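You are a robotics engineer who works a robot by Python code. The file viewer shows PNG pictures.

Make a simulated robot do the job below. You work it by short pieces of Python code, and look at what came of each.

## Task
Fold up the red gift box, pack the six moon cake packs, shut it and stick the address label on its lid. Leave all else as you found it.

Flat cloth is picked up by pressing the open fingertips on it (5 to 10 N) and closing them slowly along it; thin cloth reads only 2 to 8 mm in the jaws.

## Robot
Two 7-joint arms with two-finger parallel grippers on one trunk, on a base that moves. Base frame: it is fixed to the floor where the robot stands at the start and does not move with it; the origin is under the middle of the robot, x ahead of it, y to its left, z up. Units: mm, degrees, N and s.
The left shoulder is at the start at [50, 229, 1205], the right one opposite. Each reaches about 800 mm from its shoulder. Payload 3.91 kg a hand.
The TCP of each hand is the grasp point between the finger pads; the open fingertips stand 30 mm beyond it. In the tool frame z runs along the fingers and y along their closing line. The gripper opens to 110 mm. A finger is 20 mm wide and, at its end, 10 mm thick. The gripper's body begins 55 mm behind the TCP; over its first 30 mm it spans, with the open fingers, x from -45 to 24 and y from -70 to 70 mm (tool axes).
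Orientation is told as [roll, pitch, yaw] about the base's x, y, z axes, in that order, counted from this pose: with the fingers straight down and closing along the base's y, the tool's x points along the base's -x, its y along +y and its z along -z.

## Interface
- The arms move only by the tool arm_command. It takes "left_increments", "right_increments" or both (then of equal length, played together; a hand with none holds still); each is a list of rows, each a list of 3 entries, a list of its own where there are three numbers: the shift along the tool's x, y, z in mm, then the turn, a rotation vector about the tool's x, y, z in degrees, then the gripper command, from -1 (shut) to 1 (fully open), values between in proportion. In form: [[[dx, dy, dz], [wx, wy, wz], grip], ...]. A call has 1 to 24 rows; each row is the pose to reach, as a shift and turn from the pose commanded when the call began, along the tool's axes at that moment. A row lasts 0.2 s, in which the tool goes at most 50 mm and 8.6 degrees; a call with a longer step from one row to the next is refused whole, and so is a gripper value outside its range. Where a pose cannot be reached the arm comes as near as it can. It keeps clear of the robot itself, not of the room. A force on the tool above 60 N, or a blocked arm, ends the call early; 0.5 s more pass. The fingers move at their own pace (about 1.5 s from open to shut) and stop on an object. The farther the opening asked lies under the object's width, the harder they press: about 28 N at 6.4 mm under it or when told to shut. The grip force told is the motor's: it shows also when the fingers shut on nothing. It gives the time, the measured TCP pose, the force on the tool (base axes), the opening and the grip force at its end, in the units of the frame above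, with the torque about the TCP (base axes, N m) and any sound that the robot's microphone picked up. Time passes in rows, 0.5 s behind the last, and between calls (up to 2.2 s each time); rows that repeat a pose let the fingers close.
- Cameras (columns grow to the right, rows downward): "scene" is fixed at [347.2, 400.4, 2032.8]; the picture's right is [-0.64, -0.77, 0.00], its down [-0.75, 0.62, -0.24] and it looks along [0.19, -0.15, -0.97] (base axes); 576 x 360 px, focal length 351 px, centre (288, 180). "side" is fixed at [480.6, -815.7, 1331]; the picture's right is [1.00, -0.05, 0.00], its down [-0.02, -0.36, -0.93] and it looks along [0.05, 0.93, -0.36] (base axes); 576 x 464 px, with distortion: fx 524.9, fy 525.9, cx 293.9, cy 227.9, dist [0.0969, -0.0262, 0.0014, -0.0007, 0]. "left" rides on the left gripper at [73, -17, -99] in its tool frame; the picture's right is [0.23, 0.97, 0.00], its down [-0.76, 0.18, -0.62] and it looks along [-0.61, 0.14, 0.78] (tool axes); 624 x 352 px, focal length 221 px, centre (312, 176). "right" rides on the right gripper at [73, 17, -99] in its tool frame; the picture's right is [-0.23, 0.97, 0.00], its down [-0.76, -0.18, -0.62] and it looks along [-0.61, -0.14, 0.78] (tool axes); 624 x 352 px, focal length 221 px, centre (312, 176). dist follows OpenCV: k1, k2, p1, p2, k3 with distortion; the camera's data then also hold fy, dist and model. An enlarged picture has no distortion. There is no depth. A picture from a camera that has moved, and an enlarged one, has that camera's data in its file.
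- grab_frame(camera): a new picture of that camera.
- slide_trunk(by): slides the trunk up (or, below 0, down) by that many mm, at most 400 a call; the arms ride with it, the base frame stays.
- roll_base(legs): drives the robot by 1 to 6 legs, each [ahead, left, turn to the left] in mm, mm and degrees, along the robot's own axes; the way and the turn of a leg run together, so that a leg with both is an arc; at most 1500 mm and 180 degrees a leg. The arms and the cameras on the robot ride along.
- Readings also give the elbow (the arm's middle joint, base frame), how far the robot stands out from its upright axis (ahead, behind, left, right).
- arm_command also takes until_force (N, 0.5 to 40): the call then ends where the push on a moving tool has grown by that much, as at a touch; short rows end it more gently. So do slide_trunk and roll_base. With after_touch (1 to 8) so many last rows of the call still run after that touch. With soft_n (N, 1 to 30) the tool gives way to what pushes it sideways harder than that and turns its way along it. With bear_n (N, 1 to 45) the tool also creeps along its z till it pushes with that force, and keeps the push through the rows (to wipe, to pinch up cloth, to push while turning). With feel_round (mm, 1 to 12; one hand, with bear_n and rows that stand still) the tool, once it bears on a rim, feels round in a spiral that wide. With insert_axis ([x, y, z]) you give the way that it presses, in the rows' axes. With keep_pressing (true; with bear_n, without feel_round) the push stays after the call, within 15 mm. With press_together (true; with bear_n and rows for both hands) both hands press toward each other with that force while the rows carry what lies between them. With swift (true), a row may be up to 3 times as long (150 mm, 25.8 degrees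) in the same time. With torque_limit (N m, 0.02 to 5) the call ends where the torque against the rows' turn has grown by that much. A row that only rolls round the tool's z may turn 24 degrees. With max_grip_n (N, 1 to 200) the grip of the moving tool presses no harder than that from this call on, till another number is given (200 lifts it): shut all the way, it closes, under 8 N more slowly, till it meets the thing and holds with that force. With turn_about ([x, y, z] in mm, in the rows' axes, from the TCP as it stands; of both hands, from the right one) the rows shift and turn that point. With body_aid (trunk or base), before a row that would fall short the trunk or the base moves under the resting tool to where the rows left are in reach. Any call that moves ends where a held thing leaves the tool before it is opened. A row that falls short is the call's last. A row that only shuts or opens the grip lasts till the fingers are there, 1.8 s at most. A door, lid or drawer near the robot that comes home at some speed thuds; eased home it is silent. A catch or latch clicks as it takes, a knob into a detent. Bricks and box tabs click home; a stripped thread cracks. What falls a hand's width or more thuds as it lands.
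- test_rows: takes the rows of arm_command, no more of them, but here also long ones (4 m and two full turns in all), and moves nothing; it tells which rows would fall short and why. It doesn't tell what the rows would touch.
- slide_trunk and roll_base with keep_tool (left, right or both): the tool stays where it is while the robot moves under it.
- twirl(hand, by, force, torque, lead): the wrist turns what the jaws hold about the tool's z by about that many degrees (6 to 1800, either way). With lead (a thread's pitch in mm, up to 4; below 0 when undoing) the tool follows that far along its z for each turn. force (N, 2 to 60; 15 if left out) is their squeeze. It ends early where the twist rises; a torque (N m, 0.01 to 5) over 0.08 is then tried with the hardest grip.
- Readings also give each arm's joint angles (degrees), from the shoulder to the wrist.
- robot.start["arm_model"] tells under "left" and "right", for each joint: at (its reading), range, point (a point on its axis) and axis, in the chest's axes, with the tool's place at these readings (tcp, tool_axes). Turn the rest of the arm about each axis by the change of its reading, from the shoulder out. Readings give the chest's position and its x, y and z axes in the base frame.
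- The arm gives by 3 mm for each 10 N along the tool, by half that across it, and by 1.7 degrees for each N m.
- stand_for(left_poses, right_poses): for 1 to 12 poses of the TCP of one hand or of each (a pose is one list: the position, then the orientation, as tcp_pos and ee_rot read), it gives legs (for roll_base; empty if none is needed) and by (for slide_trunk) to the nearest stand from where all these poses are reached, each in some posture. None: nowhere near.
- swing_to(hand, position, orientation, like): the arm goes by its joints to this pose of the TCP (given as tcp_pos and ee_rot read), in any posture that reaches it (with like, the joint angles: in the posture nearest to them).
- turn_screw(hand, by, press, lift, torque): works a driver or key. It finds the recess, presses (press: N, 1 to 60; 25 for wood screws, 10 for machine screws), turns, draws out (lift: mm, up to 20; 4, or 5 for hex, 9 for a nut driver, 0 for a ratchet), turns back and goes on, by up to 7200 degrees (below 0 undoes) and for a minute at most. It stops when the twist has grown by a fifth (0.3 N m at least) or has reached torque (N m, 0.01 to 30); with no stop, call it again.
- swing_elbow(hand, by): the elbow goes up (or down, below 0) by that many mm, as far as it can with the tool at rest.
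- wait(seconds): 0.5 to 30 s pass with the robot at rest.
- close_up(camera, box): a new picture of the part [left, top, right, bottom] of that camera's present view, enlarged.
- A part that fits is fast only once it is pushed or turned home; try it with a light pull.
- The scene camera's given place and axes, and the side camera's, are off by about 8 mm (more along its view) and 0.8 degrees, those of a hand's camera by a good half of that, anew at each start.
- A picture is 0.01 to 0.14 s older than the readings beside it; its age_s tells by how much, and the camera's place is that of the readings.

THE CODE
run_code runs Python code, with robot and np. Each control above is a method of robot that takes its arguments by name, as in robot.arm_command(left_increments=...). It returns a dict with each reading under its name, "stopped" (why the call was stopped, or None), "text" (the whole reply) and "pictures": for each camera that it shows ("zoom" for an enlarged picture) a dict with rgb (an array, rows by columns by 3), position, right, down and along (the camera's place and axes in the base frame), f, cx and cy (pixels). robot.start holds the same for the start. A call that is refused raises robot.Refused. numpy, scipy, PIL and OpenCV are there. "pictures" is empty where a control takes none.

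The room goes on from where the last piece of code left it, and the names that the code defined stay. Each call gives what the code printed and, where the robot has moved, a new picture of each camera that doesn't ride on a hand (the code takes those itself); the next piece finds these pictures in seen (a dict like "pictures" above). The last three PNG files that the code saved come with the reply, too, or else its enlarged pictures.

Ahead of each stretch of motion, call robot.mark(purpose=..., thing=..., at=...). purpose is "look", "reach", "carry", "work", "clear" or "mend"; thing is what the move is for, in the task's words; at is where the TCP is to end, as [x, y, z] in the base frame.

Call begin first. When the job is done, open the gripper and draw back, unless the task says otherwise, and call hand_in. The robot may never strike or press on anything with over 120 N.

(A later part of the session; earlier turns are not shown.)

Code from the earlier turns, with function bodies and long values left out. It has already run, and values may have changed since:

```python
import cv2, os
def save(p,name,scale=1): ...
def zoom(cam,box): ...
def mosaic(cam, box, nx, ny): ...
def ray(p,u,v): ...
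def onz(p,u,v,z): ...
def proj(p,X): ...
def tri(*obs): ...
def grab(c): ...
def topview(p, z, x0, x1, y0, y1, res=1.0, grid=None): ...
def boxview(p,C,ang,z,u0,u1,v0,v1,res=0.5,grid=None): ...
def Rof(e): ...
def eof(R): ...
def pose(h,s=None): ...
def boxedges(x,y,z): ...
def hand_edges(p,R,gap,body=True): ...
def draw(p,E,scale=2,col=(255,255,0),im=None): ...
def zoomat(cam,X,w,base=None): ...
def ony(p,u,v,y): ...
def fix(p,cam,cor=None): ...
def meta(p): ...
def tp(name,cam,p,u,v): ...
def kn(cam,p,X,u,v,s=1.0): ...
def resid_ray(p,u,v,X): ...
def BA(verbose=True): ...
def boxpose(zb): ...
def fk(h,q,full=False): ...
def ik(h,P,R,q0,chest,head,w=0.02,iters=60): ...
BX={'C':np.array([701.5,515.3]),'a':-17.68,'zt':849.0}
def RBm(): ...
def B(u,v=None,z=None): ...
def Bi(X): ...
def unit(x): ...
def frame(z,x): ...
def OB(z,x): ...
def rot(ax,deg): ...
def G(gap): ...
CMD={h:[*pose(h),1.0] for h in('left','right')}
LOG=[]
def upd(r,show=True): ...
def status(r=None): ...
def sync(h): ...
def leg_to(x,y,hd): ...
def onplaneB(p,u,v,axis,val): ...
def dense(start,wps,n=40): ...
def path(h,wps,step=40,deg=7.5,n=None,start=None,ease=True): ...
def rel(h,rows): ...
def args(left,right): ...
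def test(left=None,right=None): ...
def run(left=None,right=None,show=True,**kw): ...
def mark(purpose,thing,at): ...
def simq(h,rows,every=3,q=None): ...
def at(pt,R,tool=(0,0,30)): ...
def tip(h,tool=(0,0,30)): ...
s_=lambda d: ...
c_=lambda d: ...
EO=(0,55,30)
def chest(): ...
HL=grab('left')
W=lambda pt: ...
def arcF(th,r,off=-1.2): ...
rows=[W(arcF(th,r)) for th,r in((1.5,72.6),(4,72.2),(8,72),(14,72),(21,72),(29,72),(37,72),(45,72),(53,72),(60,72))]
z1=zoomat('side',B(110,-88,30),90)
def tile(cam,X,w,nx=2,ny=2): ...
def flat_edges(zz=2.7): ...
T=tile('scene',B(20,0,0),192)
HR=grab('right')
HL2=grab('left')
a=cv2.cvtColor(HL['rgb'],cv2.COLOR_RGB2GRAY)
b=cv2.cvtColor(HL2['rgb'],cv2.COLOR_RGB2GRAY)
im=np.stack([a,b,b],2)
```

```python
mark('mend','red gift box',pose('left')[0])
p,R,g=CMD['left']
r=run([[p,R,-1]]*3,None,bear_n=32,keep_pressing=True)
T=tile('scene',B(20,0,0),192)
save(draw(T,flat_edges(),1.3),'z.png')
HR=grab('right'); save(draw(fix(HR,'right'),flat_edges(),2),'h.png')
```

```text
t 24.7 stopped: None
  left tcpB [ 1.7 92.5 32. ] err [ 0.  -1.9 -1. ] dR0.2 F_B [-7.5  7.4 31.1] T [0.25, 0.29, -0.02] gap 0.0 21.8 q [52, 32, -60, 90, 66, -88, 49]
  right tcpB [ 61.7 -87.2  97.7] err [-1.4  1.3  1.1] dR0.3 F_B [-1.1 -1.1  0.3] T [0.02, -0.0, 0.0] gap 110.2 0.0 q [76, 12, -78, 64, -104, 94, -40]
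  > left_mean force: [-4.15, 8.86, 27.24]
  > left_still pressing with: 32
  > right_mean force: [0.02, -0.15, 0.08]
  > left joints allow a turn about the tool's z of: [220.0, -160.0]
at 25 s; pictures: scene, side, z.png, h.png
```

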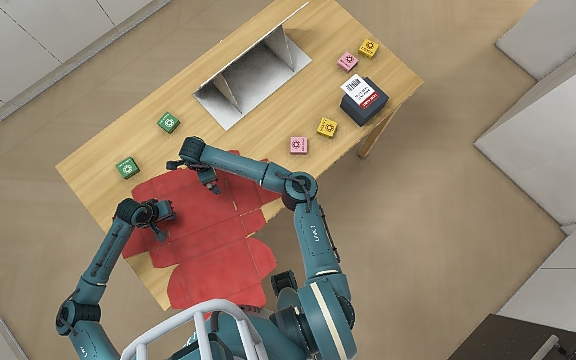

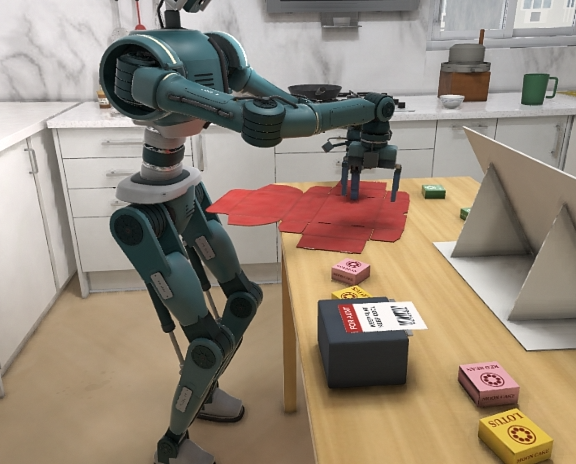

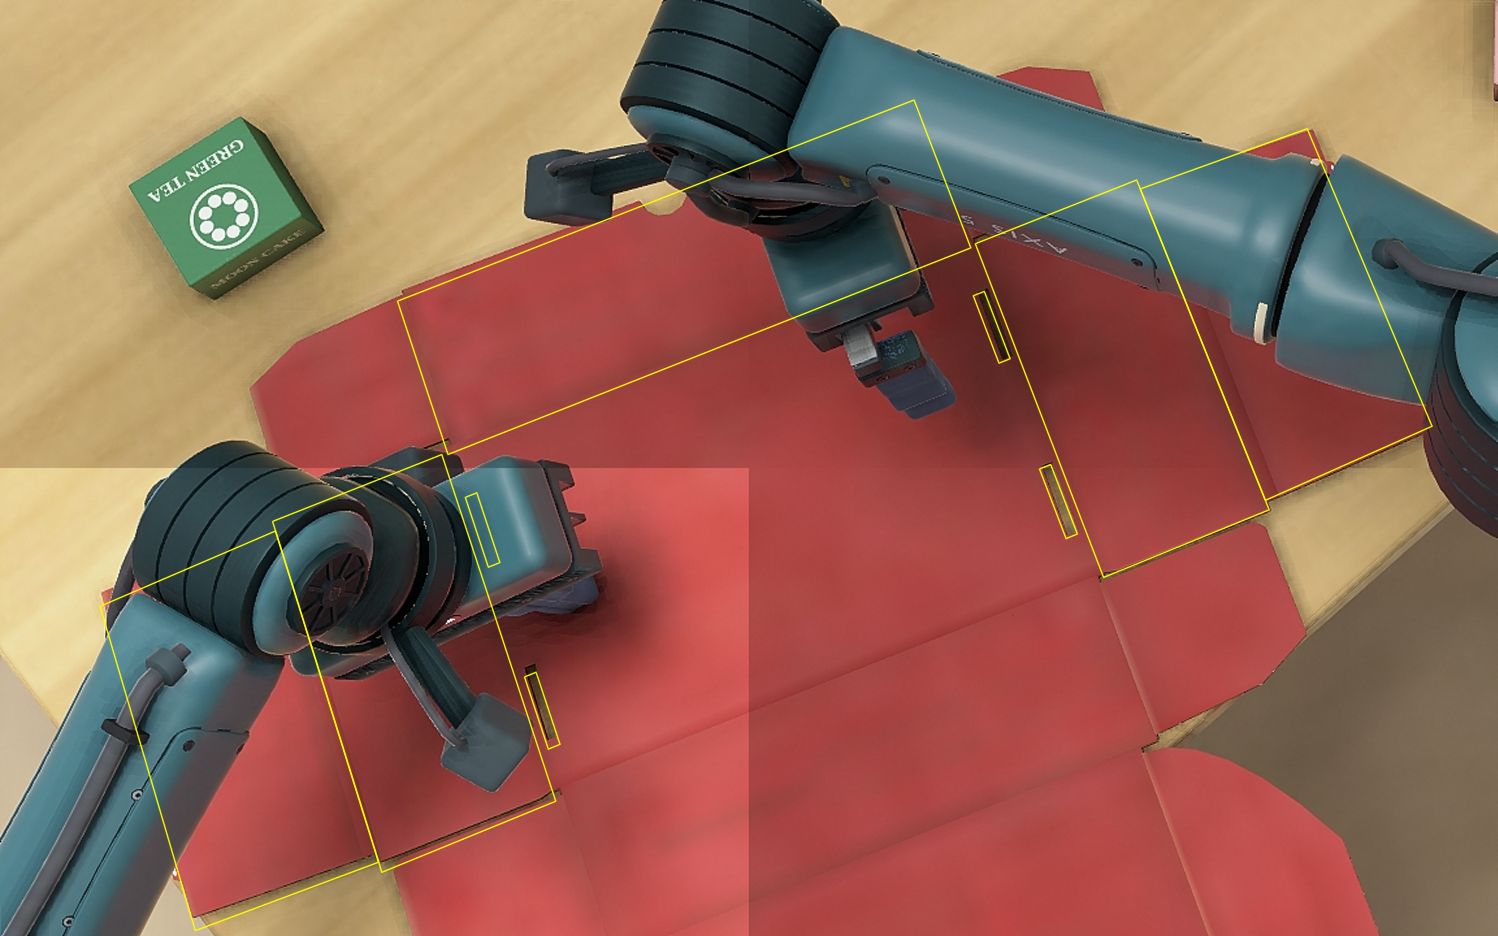

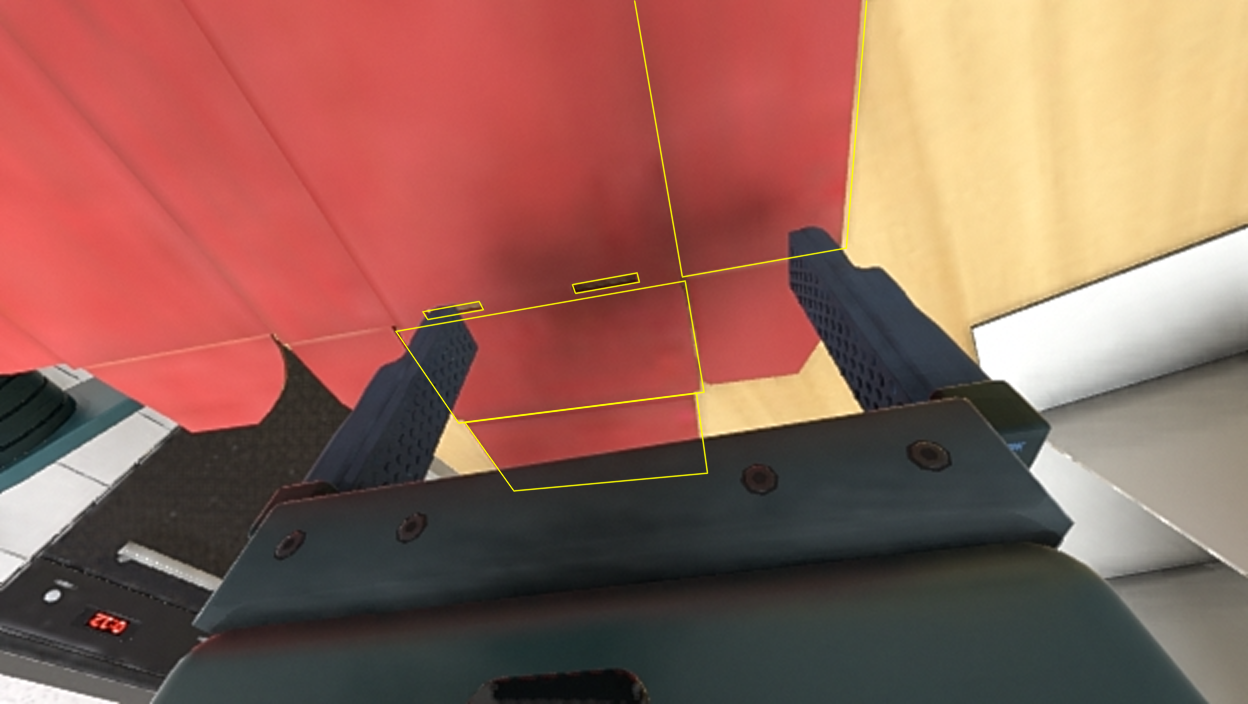

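```python
RRf=OB([-s_(2.3),0,-c_(2.3)],[0,1,0])
W=lambda pt:[at(pt,RRf,EO),RRf,1]
rows=[W(x) for x in([135,-84,50],[152,-82,32],[160,-80,15],[160.5,-80,5],[159,-80,0.5],[156.5,-80,-0.8],[153.5,-80,-1.3],[151.3,-80,-2],[151,-80,-2.4],[151,-80,-2.4],[151,-80,-2.4])]
mark('mend','red gift box front wall',rows[-1][0])
r=run(None,rows)
print('E',tip('right',EO))
z1=zoomat('side',B(150,-88,10),50)
save(draw(fix(z1,'side'),hand_edges(*pose('right'),110,False),2),'z.png')
```

```text
t 26.9 stopped: None
  left tcpB [ 1.8 92.2 32. ] err [ 0.  -0.3  0. ] dR0.1 F_B [-7.9  7.6 31.5] T [0.21, 0.3, -0.09] gap 0.0 21.4 q [52, 31, -60, 90, 66, -88, 49]
  right tcpB [ 98.5 -80.7  31.9] err [ 1.  -1.1  2.1] dR0.9 F_B [ 5.3 -0.2  1.1] T [0.02, -0.23, -0.08] gap 110.2 0.0 q [72, 4, -80, 44, -107, 84, -50]
  > left_mean force: [-4.84, 9.82, 31.45]
  > left_still pressing with: 32
  > right_mean force: [5.13, -1.79, 0.94]
  > right joints allow a turn about the tool's z of: [230.0, -120.0]
E [152.7 -80.5   0.6]
at 27 s; pictures: scene, side, z.png
```

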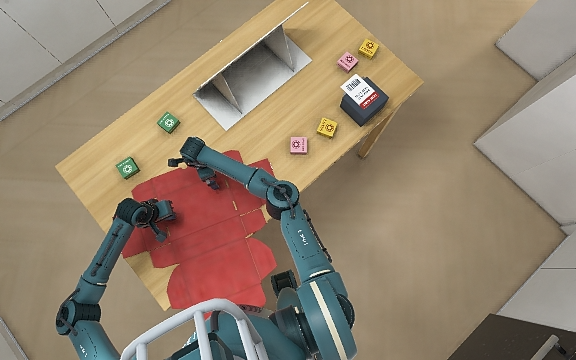

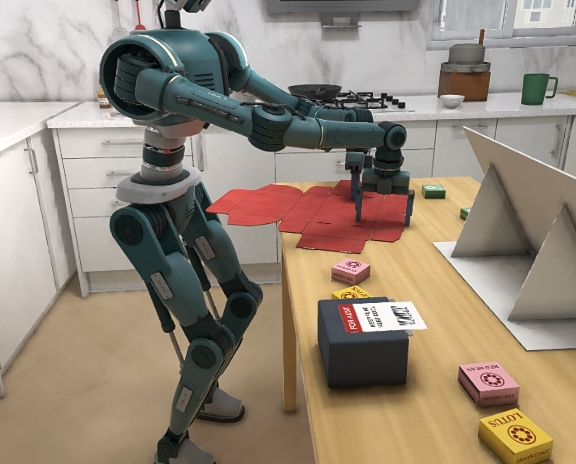

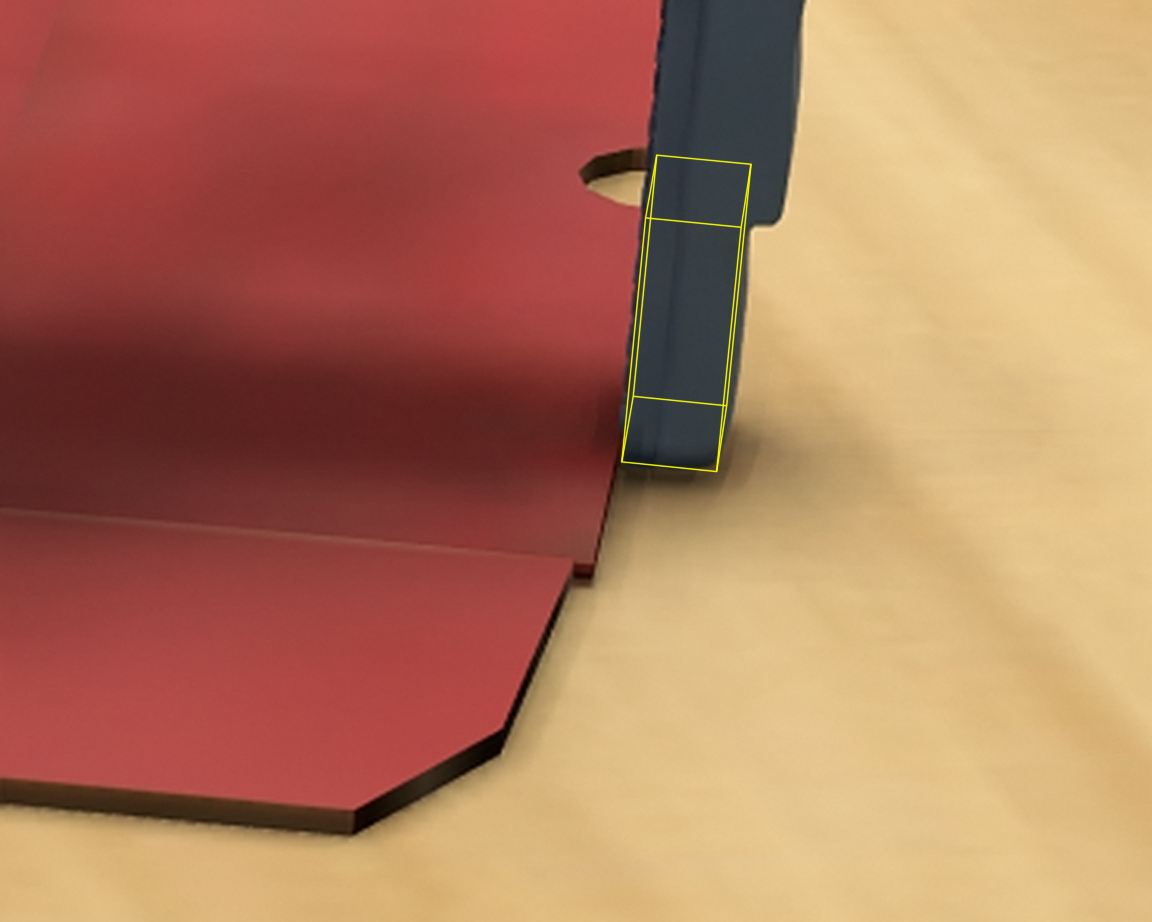

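```python
rows=[W(x) for x in([150.6,-80,-4],[150.3,-80,-5],[150.3,-80,-5])]
r=run(None,rows)
print('E',tip('right',EO))
if r['right_force'][2]>2.5:
    arcF=lambda th,r,off=-1.2:[78.5+r*c_(th)-off*s_(th),-80,1.5+r*s_(th)+off*c_(th)]
    rows=[W(arcF(th,r)) for th,r in((0,71.5),(5,71.3),(12,71),(20,71),(29,71),(38,71),(46,71),(52,71))]
    mark('work','red gift box front wall',rows[-1][0])
    r=run(None,rows)
    print('E',tip('right',EO))
z1=zoomat('side',B(110,-88,30),80)
save(draw(fix(z1,'side'),hand_edges(*pose('right'),110,False),2),'z.png')
```

```text
t 27.6 stopped: None
  left tcpB [ 1.8 92.2 32. ] err [ 0.  -0.3  0. ] dR0.1 F_B [-7.6  7.6 31. ] T [0.19, 0.26, -0.08] gap 0.0 21.9 q [52, 31, -60, 90, 66, -88, 49]
  right tcpB [ 98.5 -80.7  31.7] err [ 1.6 -1.3  4.5] dR1.0 F_B [ 3.9 -0.4  5. ] T [0.02, -0.26, -0.06] gap 110.2 0.6 q [72, 4, -80, 44, -107, 84, -50]
  > left_still pressing with: 32
  > right joints allow a turn about the tool's z of: [230.0, -120.0]
E [152.8 -80.6   0.5]
t 30.2 stopped: None
  left tcpB [ 1.7 92.  32.6] err [-0.2 -0.5  0.6] dR0.2 F_B [-7.5  7.  30.8] T [0.19, 0.23, -0.13] gap 0.0 21.9 q [52, 31, -60, 90, 66, -88, 49]
  right tcpB [ 69.1 -78.3  88.3] err [ 0.3  1.7 -0.6] dR0.4 F_B [-0.1 -1.  -0.7] T [-0.0, 0.01, 0.01] gap 110.2 0.0 q [75, 10, -79, 62, -105, 92, -41]
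  > left_still pressing with: 32
  > right joints allow a turn about the tool's z of: [220.0, -130.0]
E [123.1 -78.   56.4]
at 30 s; pictures: scene, side, z.png
```

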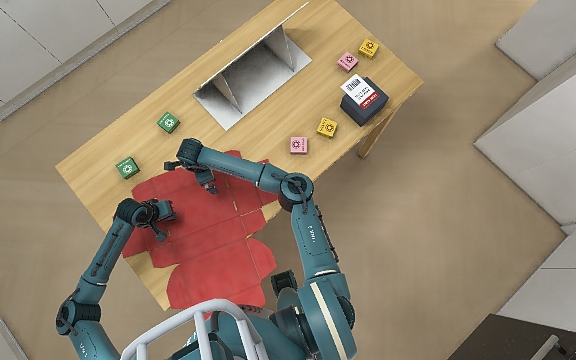

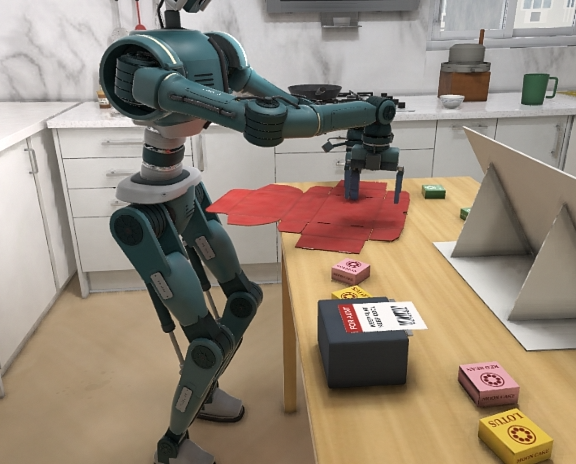

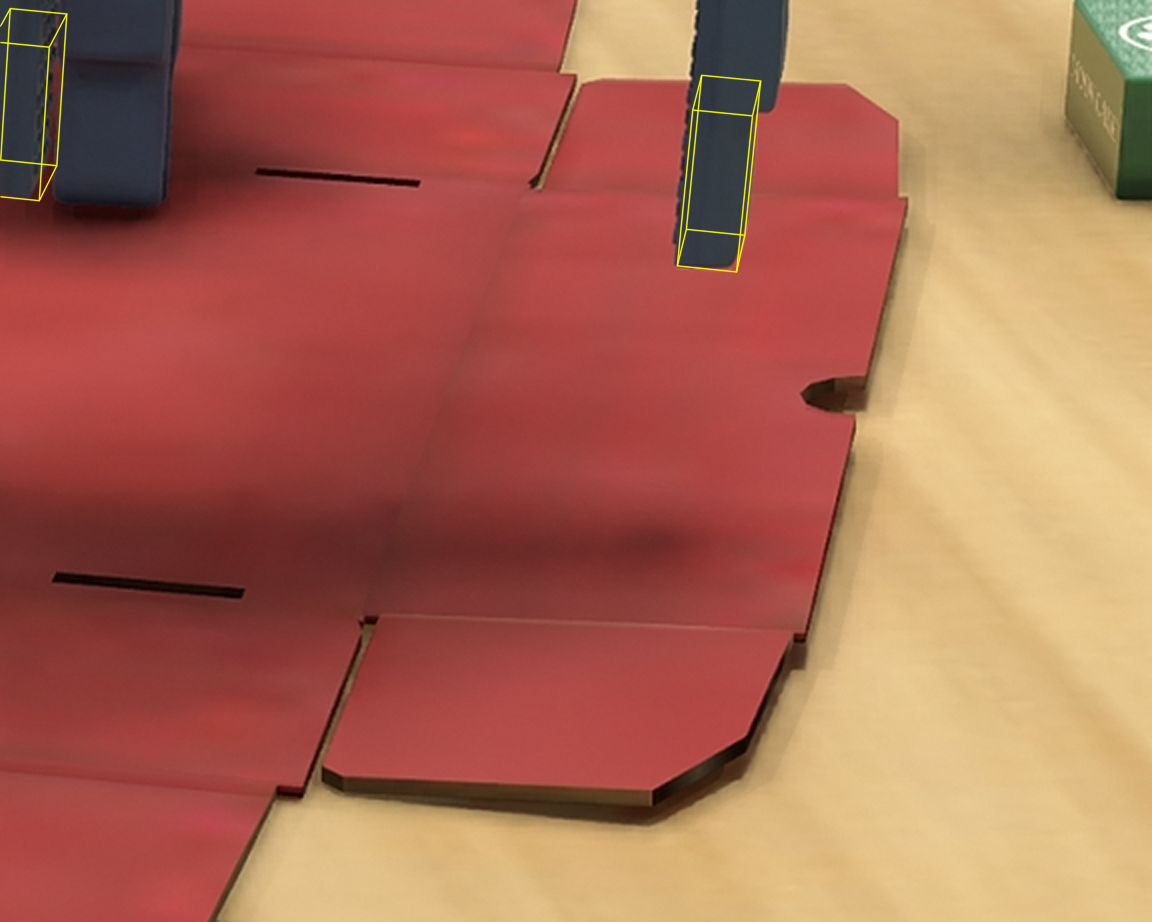

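```python
T=tile('scene',B(20,0,0),192)
save(draw(T,flat_edges(),1.3),'z.png')
HR=grab('right'); save(draw(fix(HR,'right'),flat_edges(),2),'h.png')
zf=fix(z1,'side')
print('corner',onplaneB(zf,806/2,633/2,1,-121),'hinge',onplaneB(zf,368/2,617/2,1,-121),'ear',onplaneB(zf,652/2,790/2,1,-195.5),onplaneB(zf,652/2,806/2,1,-195.5),onplaneB(zf,343/2,776/2,1,-195.5))
```

```text
corner [ 150.1 -121.     4. ] hinge [  76.7 -121.     0.4] ear [ 130.7 -195.5    3.8] [ 130.8 -195.5    1. ] [  81.3 -195.5    1.6]
at 30 s; pictures: z.png, h.png
```

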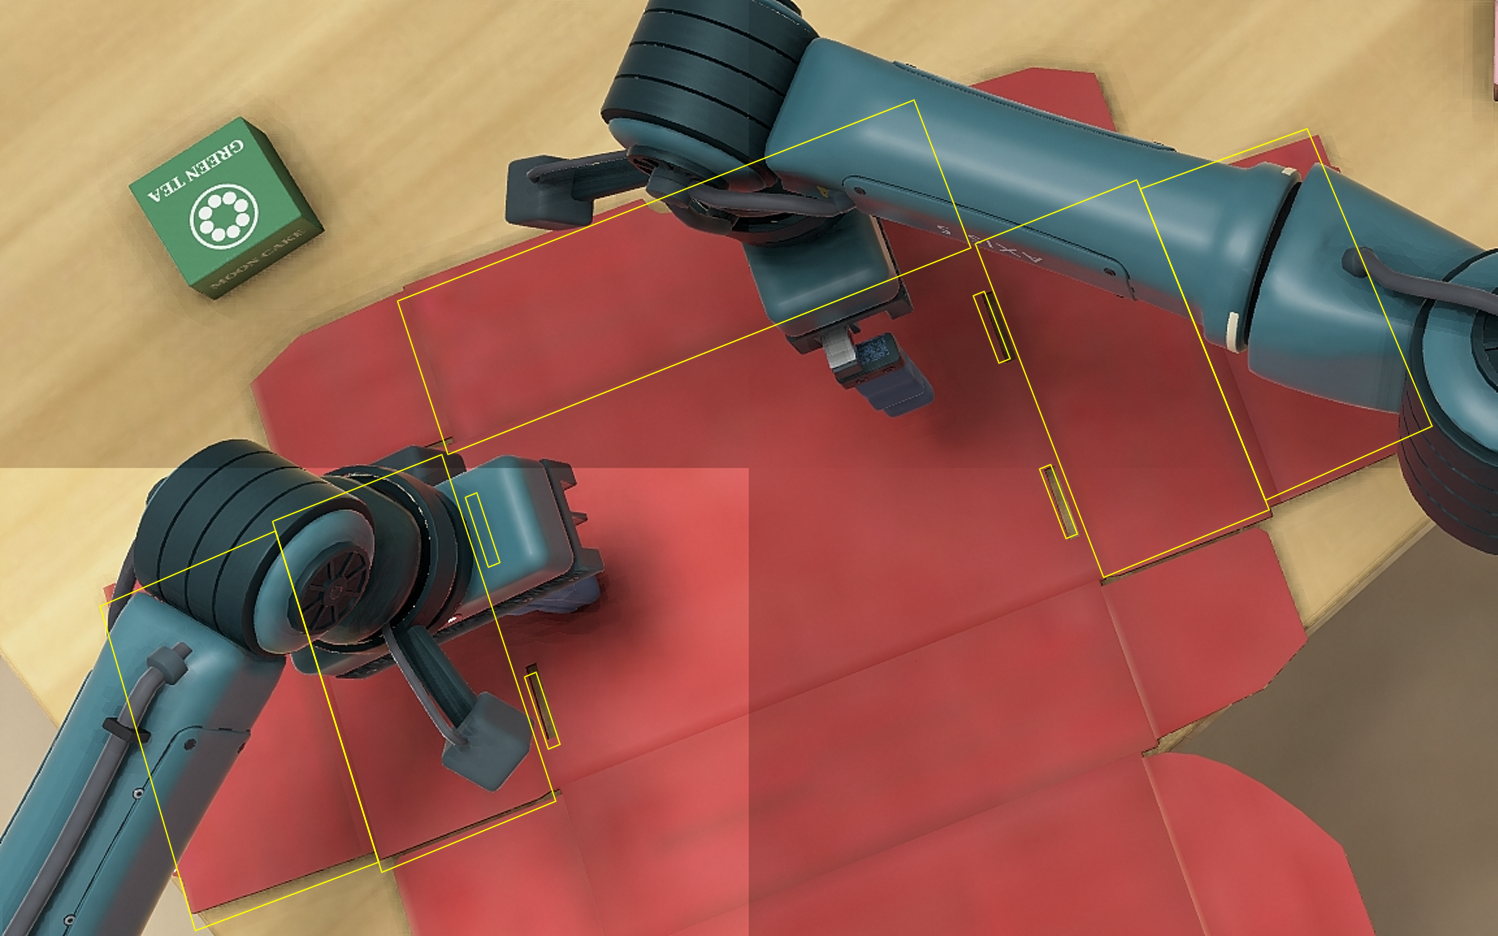

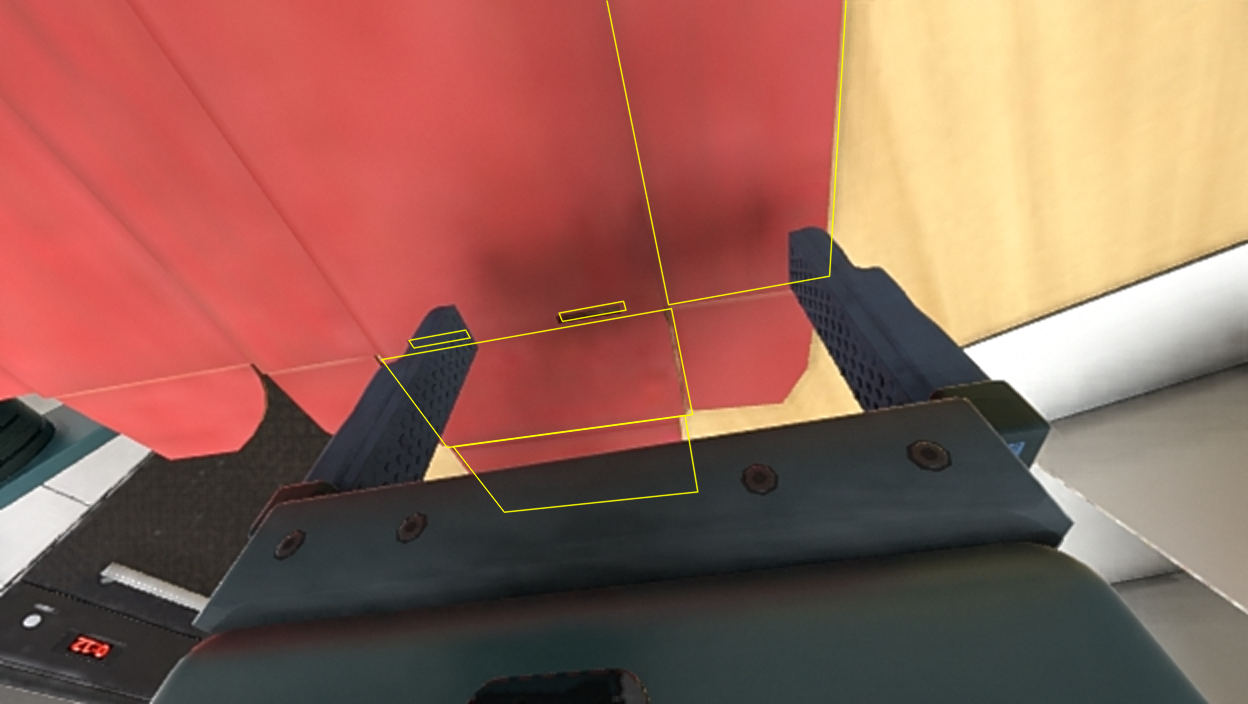

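```python
def fitpose(obs,show=True):
    "obs: (pic,u,v,(bu,bv,bz))"
    Wd=np.array([onz(p,u,v,BX['zt']+b[2])[:2] for p,u,v,b in obs]);M=np.array([b[:2] for *_,b in obs],float)
    w=Wd-Wd.mean(0);m=M-M.mean(0)
    a=np.arctan2((m[:,0]*w[:,1]-m[:,1]*w[:,0]).sum(),(m*w).sum());R=np.array([[np.cos(a),-np.sin(a)],[np.sin(a),np.cos(a)]])
    C=Wd.mean(0)-R@M.mean(0)
    if show: print('C',C,'a %.2f'%np.degrees(a),'res',np.linalg.norm(M@R.T+C-Wd,axis=1),'shift in old frame',Bi([*C,0])[:2])
    return C,np.degrees(a)
k=1.3
C,a=fitpose([(T,192/k,913/k,(-73.5,279,2.7)),(T,104/k,586/k,(73.5,279,2.7)),(T,1319/k,136/k,(73.5,-279,2.7)),(T,1272/k,515/k,(-80.5,-200,2.7)),(T,1143/k,755/k,(-155,-113,2.7))])
BX.update(C=C,a=a)
Rt=lambda t:OB([-s_(t),0,-c_(t)],[0,1,0])
W=lambda pt,t=2.3:[at(pt,Rt(t),EO),Rt(t),1]
arcF=lambda th,r:[79.5+r*c_(th),-75,r*s_(th)-4]
rows=[W(x) for x in([145,-76,42],[158,-75,24],[161.5,-75,10],[160.5,-75,2],[157.5,-75,-1.5],[154,-75,-2.5],[151.5,-75,-3],[150.6,-75,-3])]
rows+=[W(arcF(th,r),t) for th,r,t in((5,70.5,2.5),(11,69.5,3.5),(18,68.5,5),(25,67.5,6.5),(32,66.3,8),(39,65,8),(45,64,8),(45,64,8),(45,64,8))]
if test(None,rows):
    mark('mend','red gift box front wall',rows[-1][0])
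    r=run(None,rows)
    print('E',tip('right',EO))
    z1=zoomat('side',B(110,-88,30),80)
    save(draw(fix(z1,'side'),hand_edges(*pose('right'),110,False),2),'z.png')
```

```text
C [699.9 510.2] a -19.04 res [0.  0.4 0.3 0.8 1.3] shift in old frame [ 1.2 -2.3]
test(17): every row is in reach
t 33.7 stopped: None
  left tcpB [-1.5 94.  32.6] err [-0.2 -0.8  0.6] dR0.2 F_B [-7.4  6.1 31.6] T [0.15, 0.26, -0.07] gap 0.0 21.9 q [52, 31, -60, 90, 66, -88, 49]
  right tcpB [ 78.  -75.1  83.4] err [ 3.3 -1.3  4.8] dR2.7 F_B [15.2 -0.5  7. ] T [-0.02, -0.85, 0.02] gap 110.3 0.0 q [76, 7, -79, 53, -103, 92, -44]
  > left_mean force: [-5.05, 8.37, 31.57]
  > left_still pressing with: 32
  > right_mean force: [13.9, -4.78, 7.91]
  > right joints allow a turn about the tool's z of: [220.0, -120.0]
  > the trunk leant on something, up to 6 N
E [130.  -75.2  48.4]
at 34 s; pictures: scene, side, z.png
```

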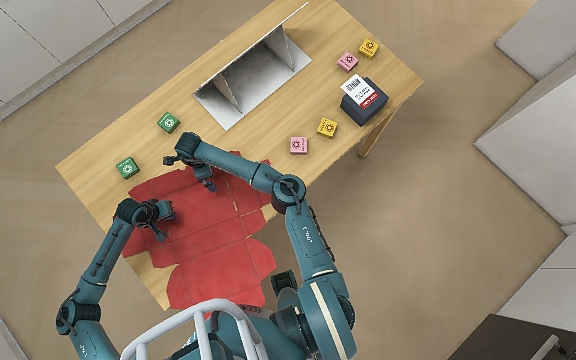

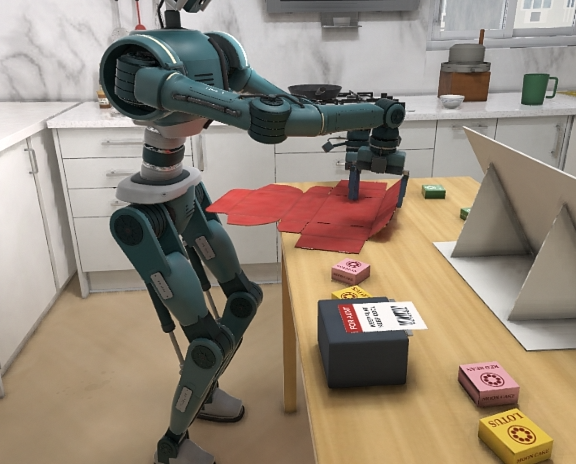

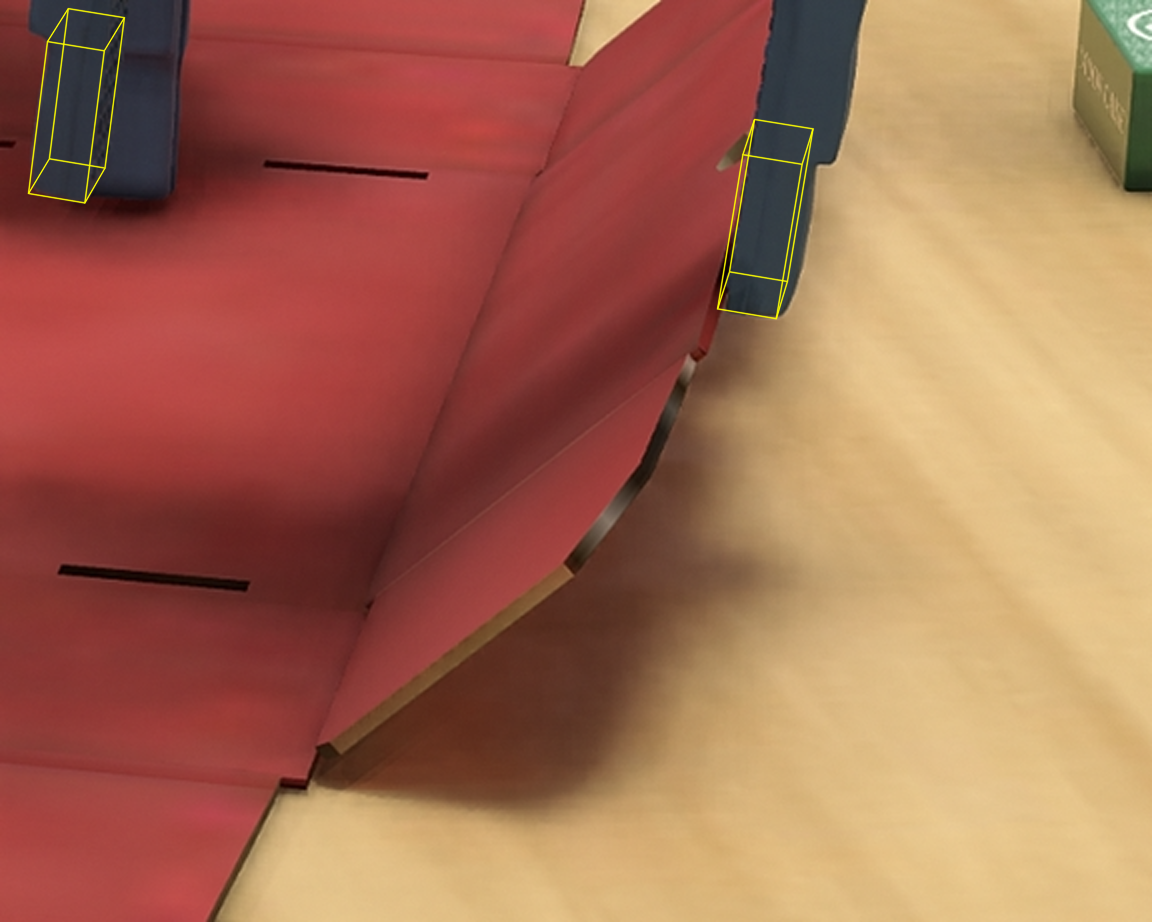

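```python
rows=[W([u,-75,z],t) for u,z,t in((123,52.5,7),(112.3,60,6),(101,65,5),(89,67,4),(77,66,3),(66.5,63.5,3),(56,61,3),(47.5,57.5,3),(45.5,56.5,3),(45.5,56.5,3),(45.5,56.5,3))]
mark('work','red gift box front wall',rows[-1][0])
r=run(None,rows)
print('E',tip('right',EO))
z1=zoomat('side',B(70,-88,30),90)
save(draw(fix(z1,'side'),hand_edges(*pose('right'),110,False),2),'z.png')
```

```text
t 36.0 stopped: None
  left tcpB [-1.5 94.  32.6] err [-0.2 -0.8  0.6] dR0.2 F_B [-7.   5.3 29.8] T [0.18, 0.25, -0.06] gap 0.0 21.7 q [52, 31, -60, 90, 66, -88, 49]
  right tcpB [ -8.4 -73.8  91.5] err [-0.1  1.3  2.2] dR0.4 F_B [ 0.8 -0.1  3.7] T [-0.05, -0.28, -0.02] gap 110.2 0.1 q [72, 18, -78, 85, -105, 95, -24]
  > left_mean force: [-3.98, 8.16, 29.89]
  > left_still pressing with: 32
  > right_mean force: [1.13, -1.24, 4.52]
  > right joints allow a turn about the tool's z of: [200.0, -150.0]
E [ 45.2 -73.7  59. ]
at 36 s; pictures: scene, side, z.png
```

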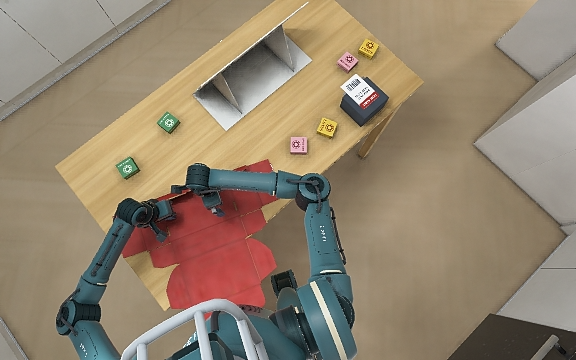

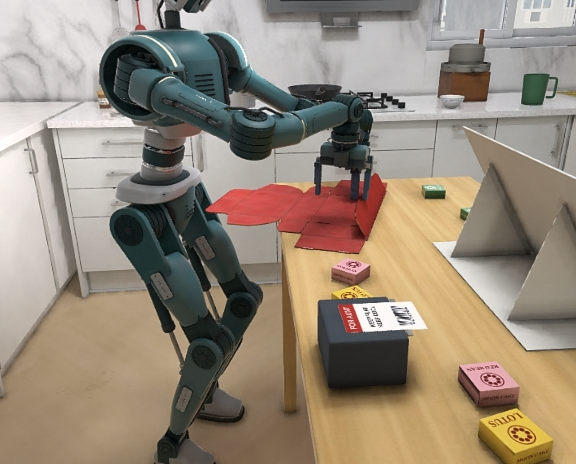

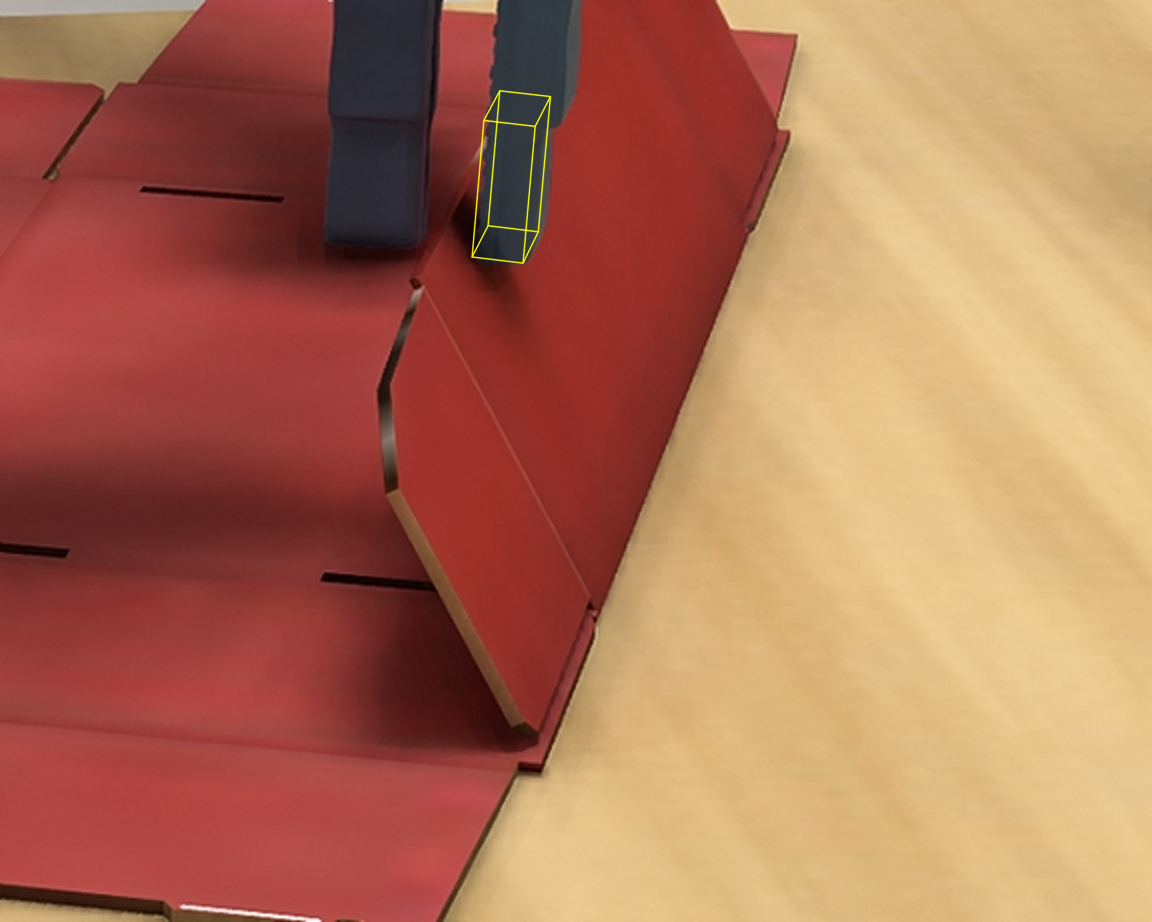

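```python
zf=fix(z1,'side')
a=onplaneB(zf,417/2,283/2,1,-121);b=onplaneB(zf,590/2,608/2,1,-121);print(a,b,np.degrees(np.arctan2(a[2]-b[2],a[0]-b[0])))
rows=[W([u,-75,z],3) for u,z in((53,62.5),(63,65.5),(73,67),(80,67),(81.5,67),(81.5,67),(81.5,67))]
mark('clear','red gift box front wall',rows[-1][0])
r=run(None,rows)
print('E',tip('right',EO))
z1=zoomat('side',B(70,-88,30),90)
save(draw(fix(z1,'side'),hand_edges(*pose('right'),110,False),2),'z.png')
```

```text
[  40.4 -121.    65.4] [  76.  -121.     2.5] 119.50104236555784
t 37.5 stopped: None
  left tcpB [-1.5 93.9 32.6] err [-0.2 -0.9  0.6] dR0.1 F_B [-7.4  5.5 30.1] T [0.11, 0.27, -0.07] gap 0.0 21.7 q [52, 31, -60, 91, 66, -88, 49]
  right tcpB [ 28.1 -73.8 100.4] err [0.4 1.1 0.6] dR0.2 F_B [ 1.2  0.4 -1.2] T [-0.01, -0.0, 0.03] gap 110.2 0.0 q [74, 15, -78, 76, -104, 95, -31]
  > left_mean force: [-4.01, 8.01, 30.08]
  > left_still pressing with: 32
  > right_mean force: [0.65, -1.1, -0.67]
  > right joints allow a turn about the tool's z of: [210.0, -140.0]
E [ 81.6 -73.8  67.7]
at 38 s; pictures: scene, side, z.png
```

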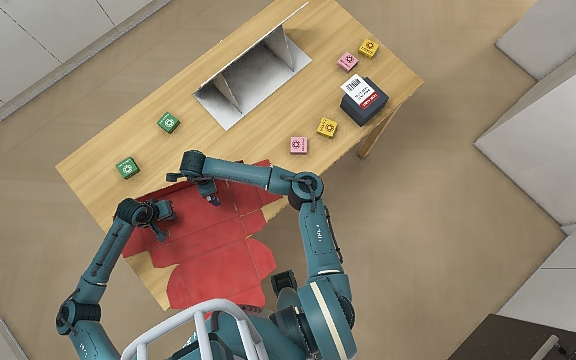

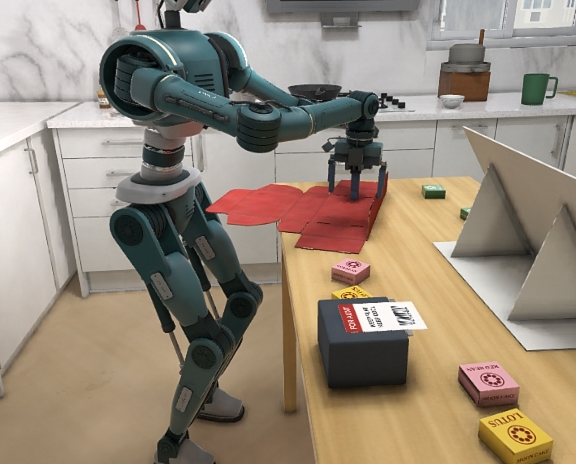

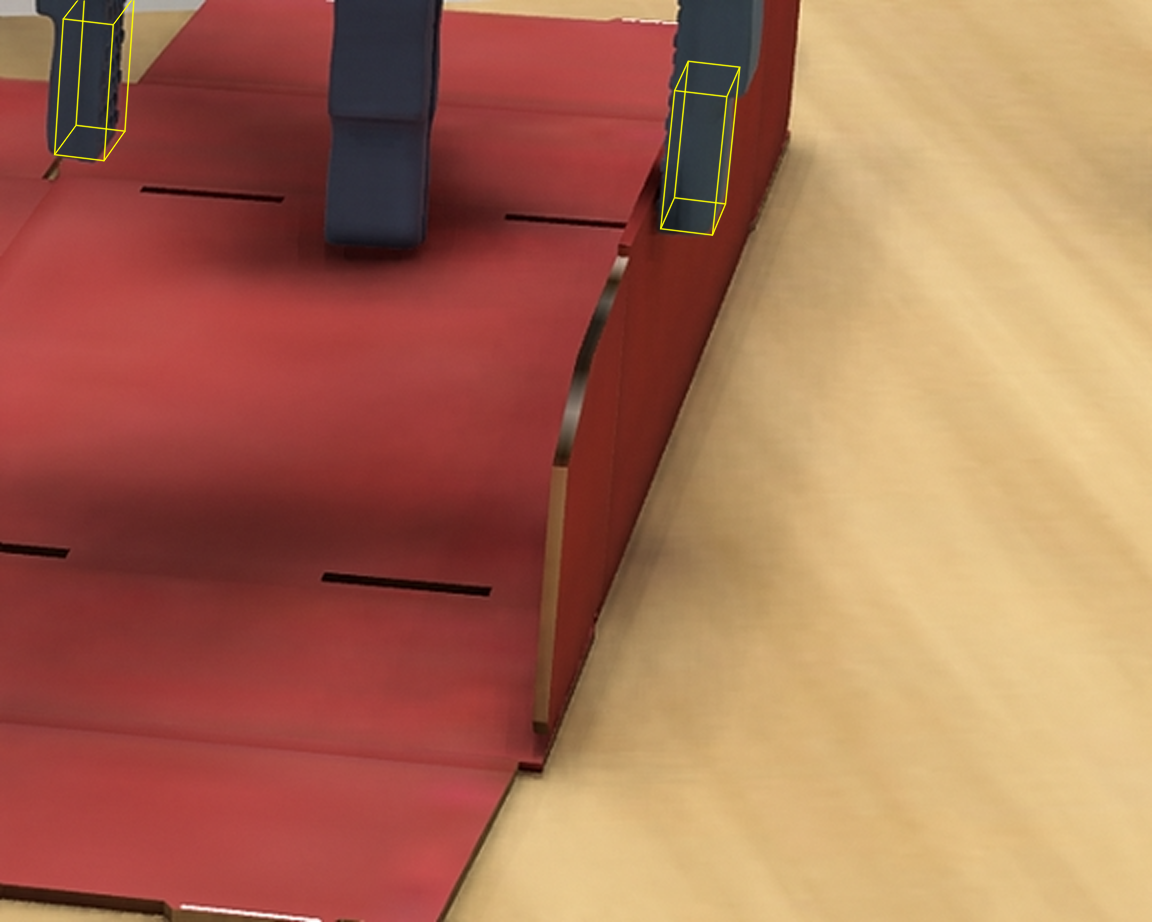

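```python
def arcO(phi,r=66): return [76.5-r*s_(phi)+1.5*c_(phi),-75,1.5+r*c_(phi)+1.5*s_(phi)-1.0]
rows=[W(arcO(ph),3) for ph in(8,20,31,40,45,47,47)]
mark('work','red gift box front wall',rows[-1][0])
r=run(None,rows)
print('E',tip('right',EO))
z1=zoomat('side',B(70,-88,30),90); za=draw(fix(z1,'side'),hand_edges(*pose('right'),110,False),1.5)
rows=[W(arcO(ph,67),3) for ph in(38,27,15,4,-4,-7,-7,-7)]
mark('clear','red gift box front wall',rows[-1][0])
r=run(None,rows)
print('E',tip('right',EO))
z2=zoomat('side',B(70,-88,30),90)
save(np.vstack([za,draw(fix(z2,'side'),hand_edges(*pose('right'),110,False),1.5)]),'z.png')
```

```text
t 39.0 stopped: None
  left tcpB [-1.5 93.9 32.6] err [-0.2 -0.9  0.6] dR0.2 F_B [-6.7  6.6 29.6] T [0.15, 0.23, -0.03] gap 0.0 22.0 q [52, 31, -60, 90, 66, -88, 49]
  right tcpB [-23.1 -75.2  80.2] err [ 0.8 -0.5  0.8] dR0.8 F_B [ 2.7 -0.8  3.6] T [0.02, -0.32, 0.01] gap 110.2 0.1 q [70, 20, -79, 89, -106, 94, -22]
  > left_still pressing with: 32
  > right joints allow a turn about the tool's z of: [200.0, -150.0]
E [ 30.7 -75.3  48.1]
t 40.8 stopped: None
  left tcpB [-1.4 93.8 32.6] err [-0.1 -1.   0.6] dR0.2 F_B [-6.4  4.9 30.4] T [0.17, 0.29, -0.04] gap 0.0 21.5 q [52, 31, -60, 91, 66, -88, 49]
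  right tcpB [ 32.3 -75.3  99.6] err [-0.5 -0.2 -0.1] dR0.3 F_B [ 0.7 -0.5 -0.2] T [-0.04, -0.01, 0.02] gap 110.2 0.1 q [74, 15, -78, 74, -104, 95, -32]
  > left_mean force: [-4.17, 7.65, 30.16]
  > left_still pressing with: 32
  > right_mean force: [0.78, -0.07, 0.31]
  > right joints allow a turn about the tool's z of: [210.0, -140.0]
E [ 85.8 -75.4  66.9]
at 41 s; pictures: scene, side, z.png
```

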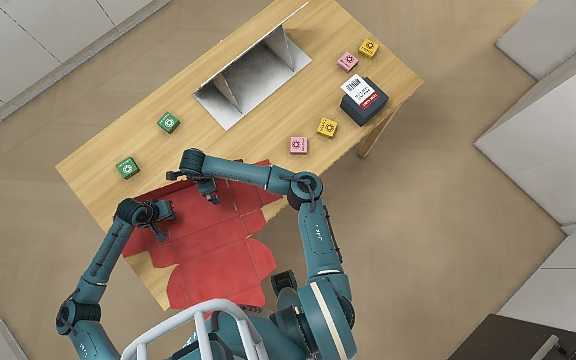

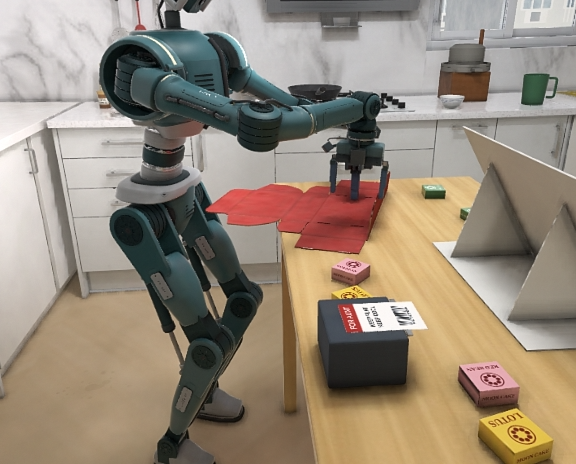

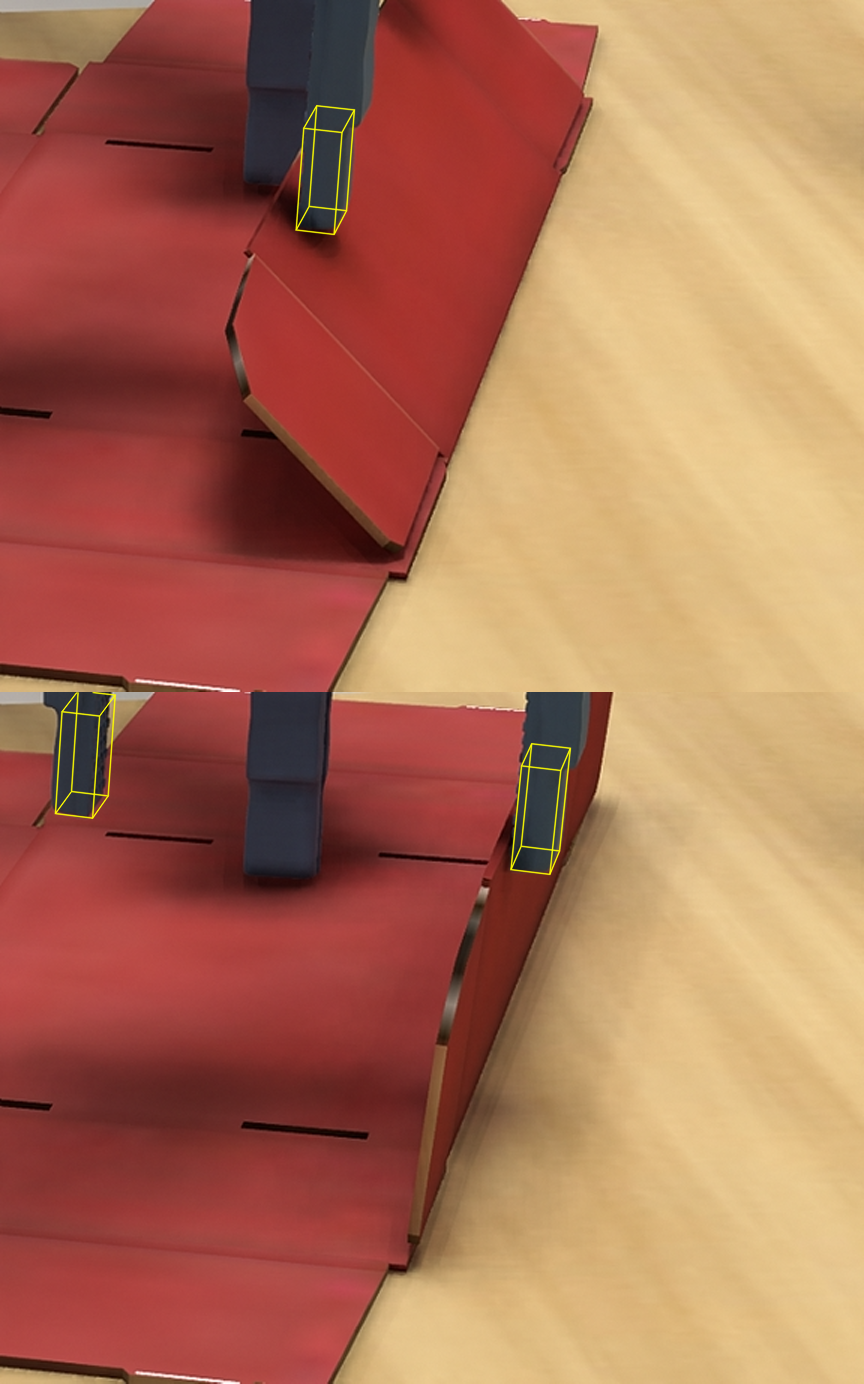

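```python
rows=path('right',[W([105,-100,58],3),W([116,-150,45],3),W([116,-178,36],3)],step=25)
mark('reach','red gift box right front ear',rows[-1][0])
r=run(None,rows)
print('E',tip('right',EO))
z1=zoomat('side',B(70,-88,30),90)
save(draw(fix(z1,'side'),hand_edges(*pose('right'),110,False),2),'z.png')
T=tile('scene',B(20,0,0),192)
save(draw(T,flat_edges(),1.3),'t.png')
```

```text
t 42.5 stopped: None
  left tcpB [-1.4 93.8 32.6] err [-0.1 -1.   0.6] dR0.2 F_B [-6.2  5.5 30.4] T [0.14, 0.25, -0.03] gap 0.0 22.2 q [52, 31, -60, 91, 66, -87, 49]
  right tcpB [  62.2 -176.6   67.7] err [ 0.   1.4 -1.1] dR0.3 F_B [ 0.6  0.1 -0.4] T [-0.04, 0.01, -0.05] gap 110.2 0.1 q [72, 26, -78, 72, -104, 90, -44]
  > left_still pressing with: 32
  > right joints allow a turn about the tool's z of: [220.0, -120.0]
E [ 115.7 -176.7   35. ]
at 42 s; pictures: scene, side, z.png, t.png
```

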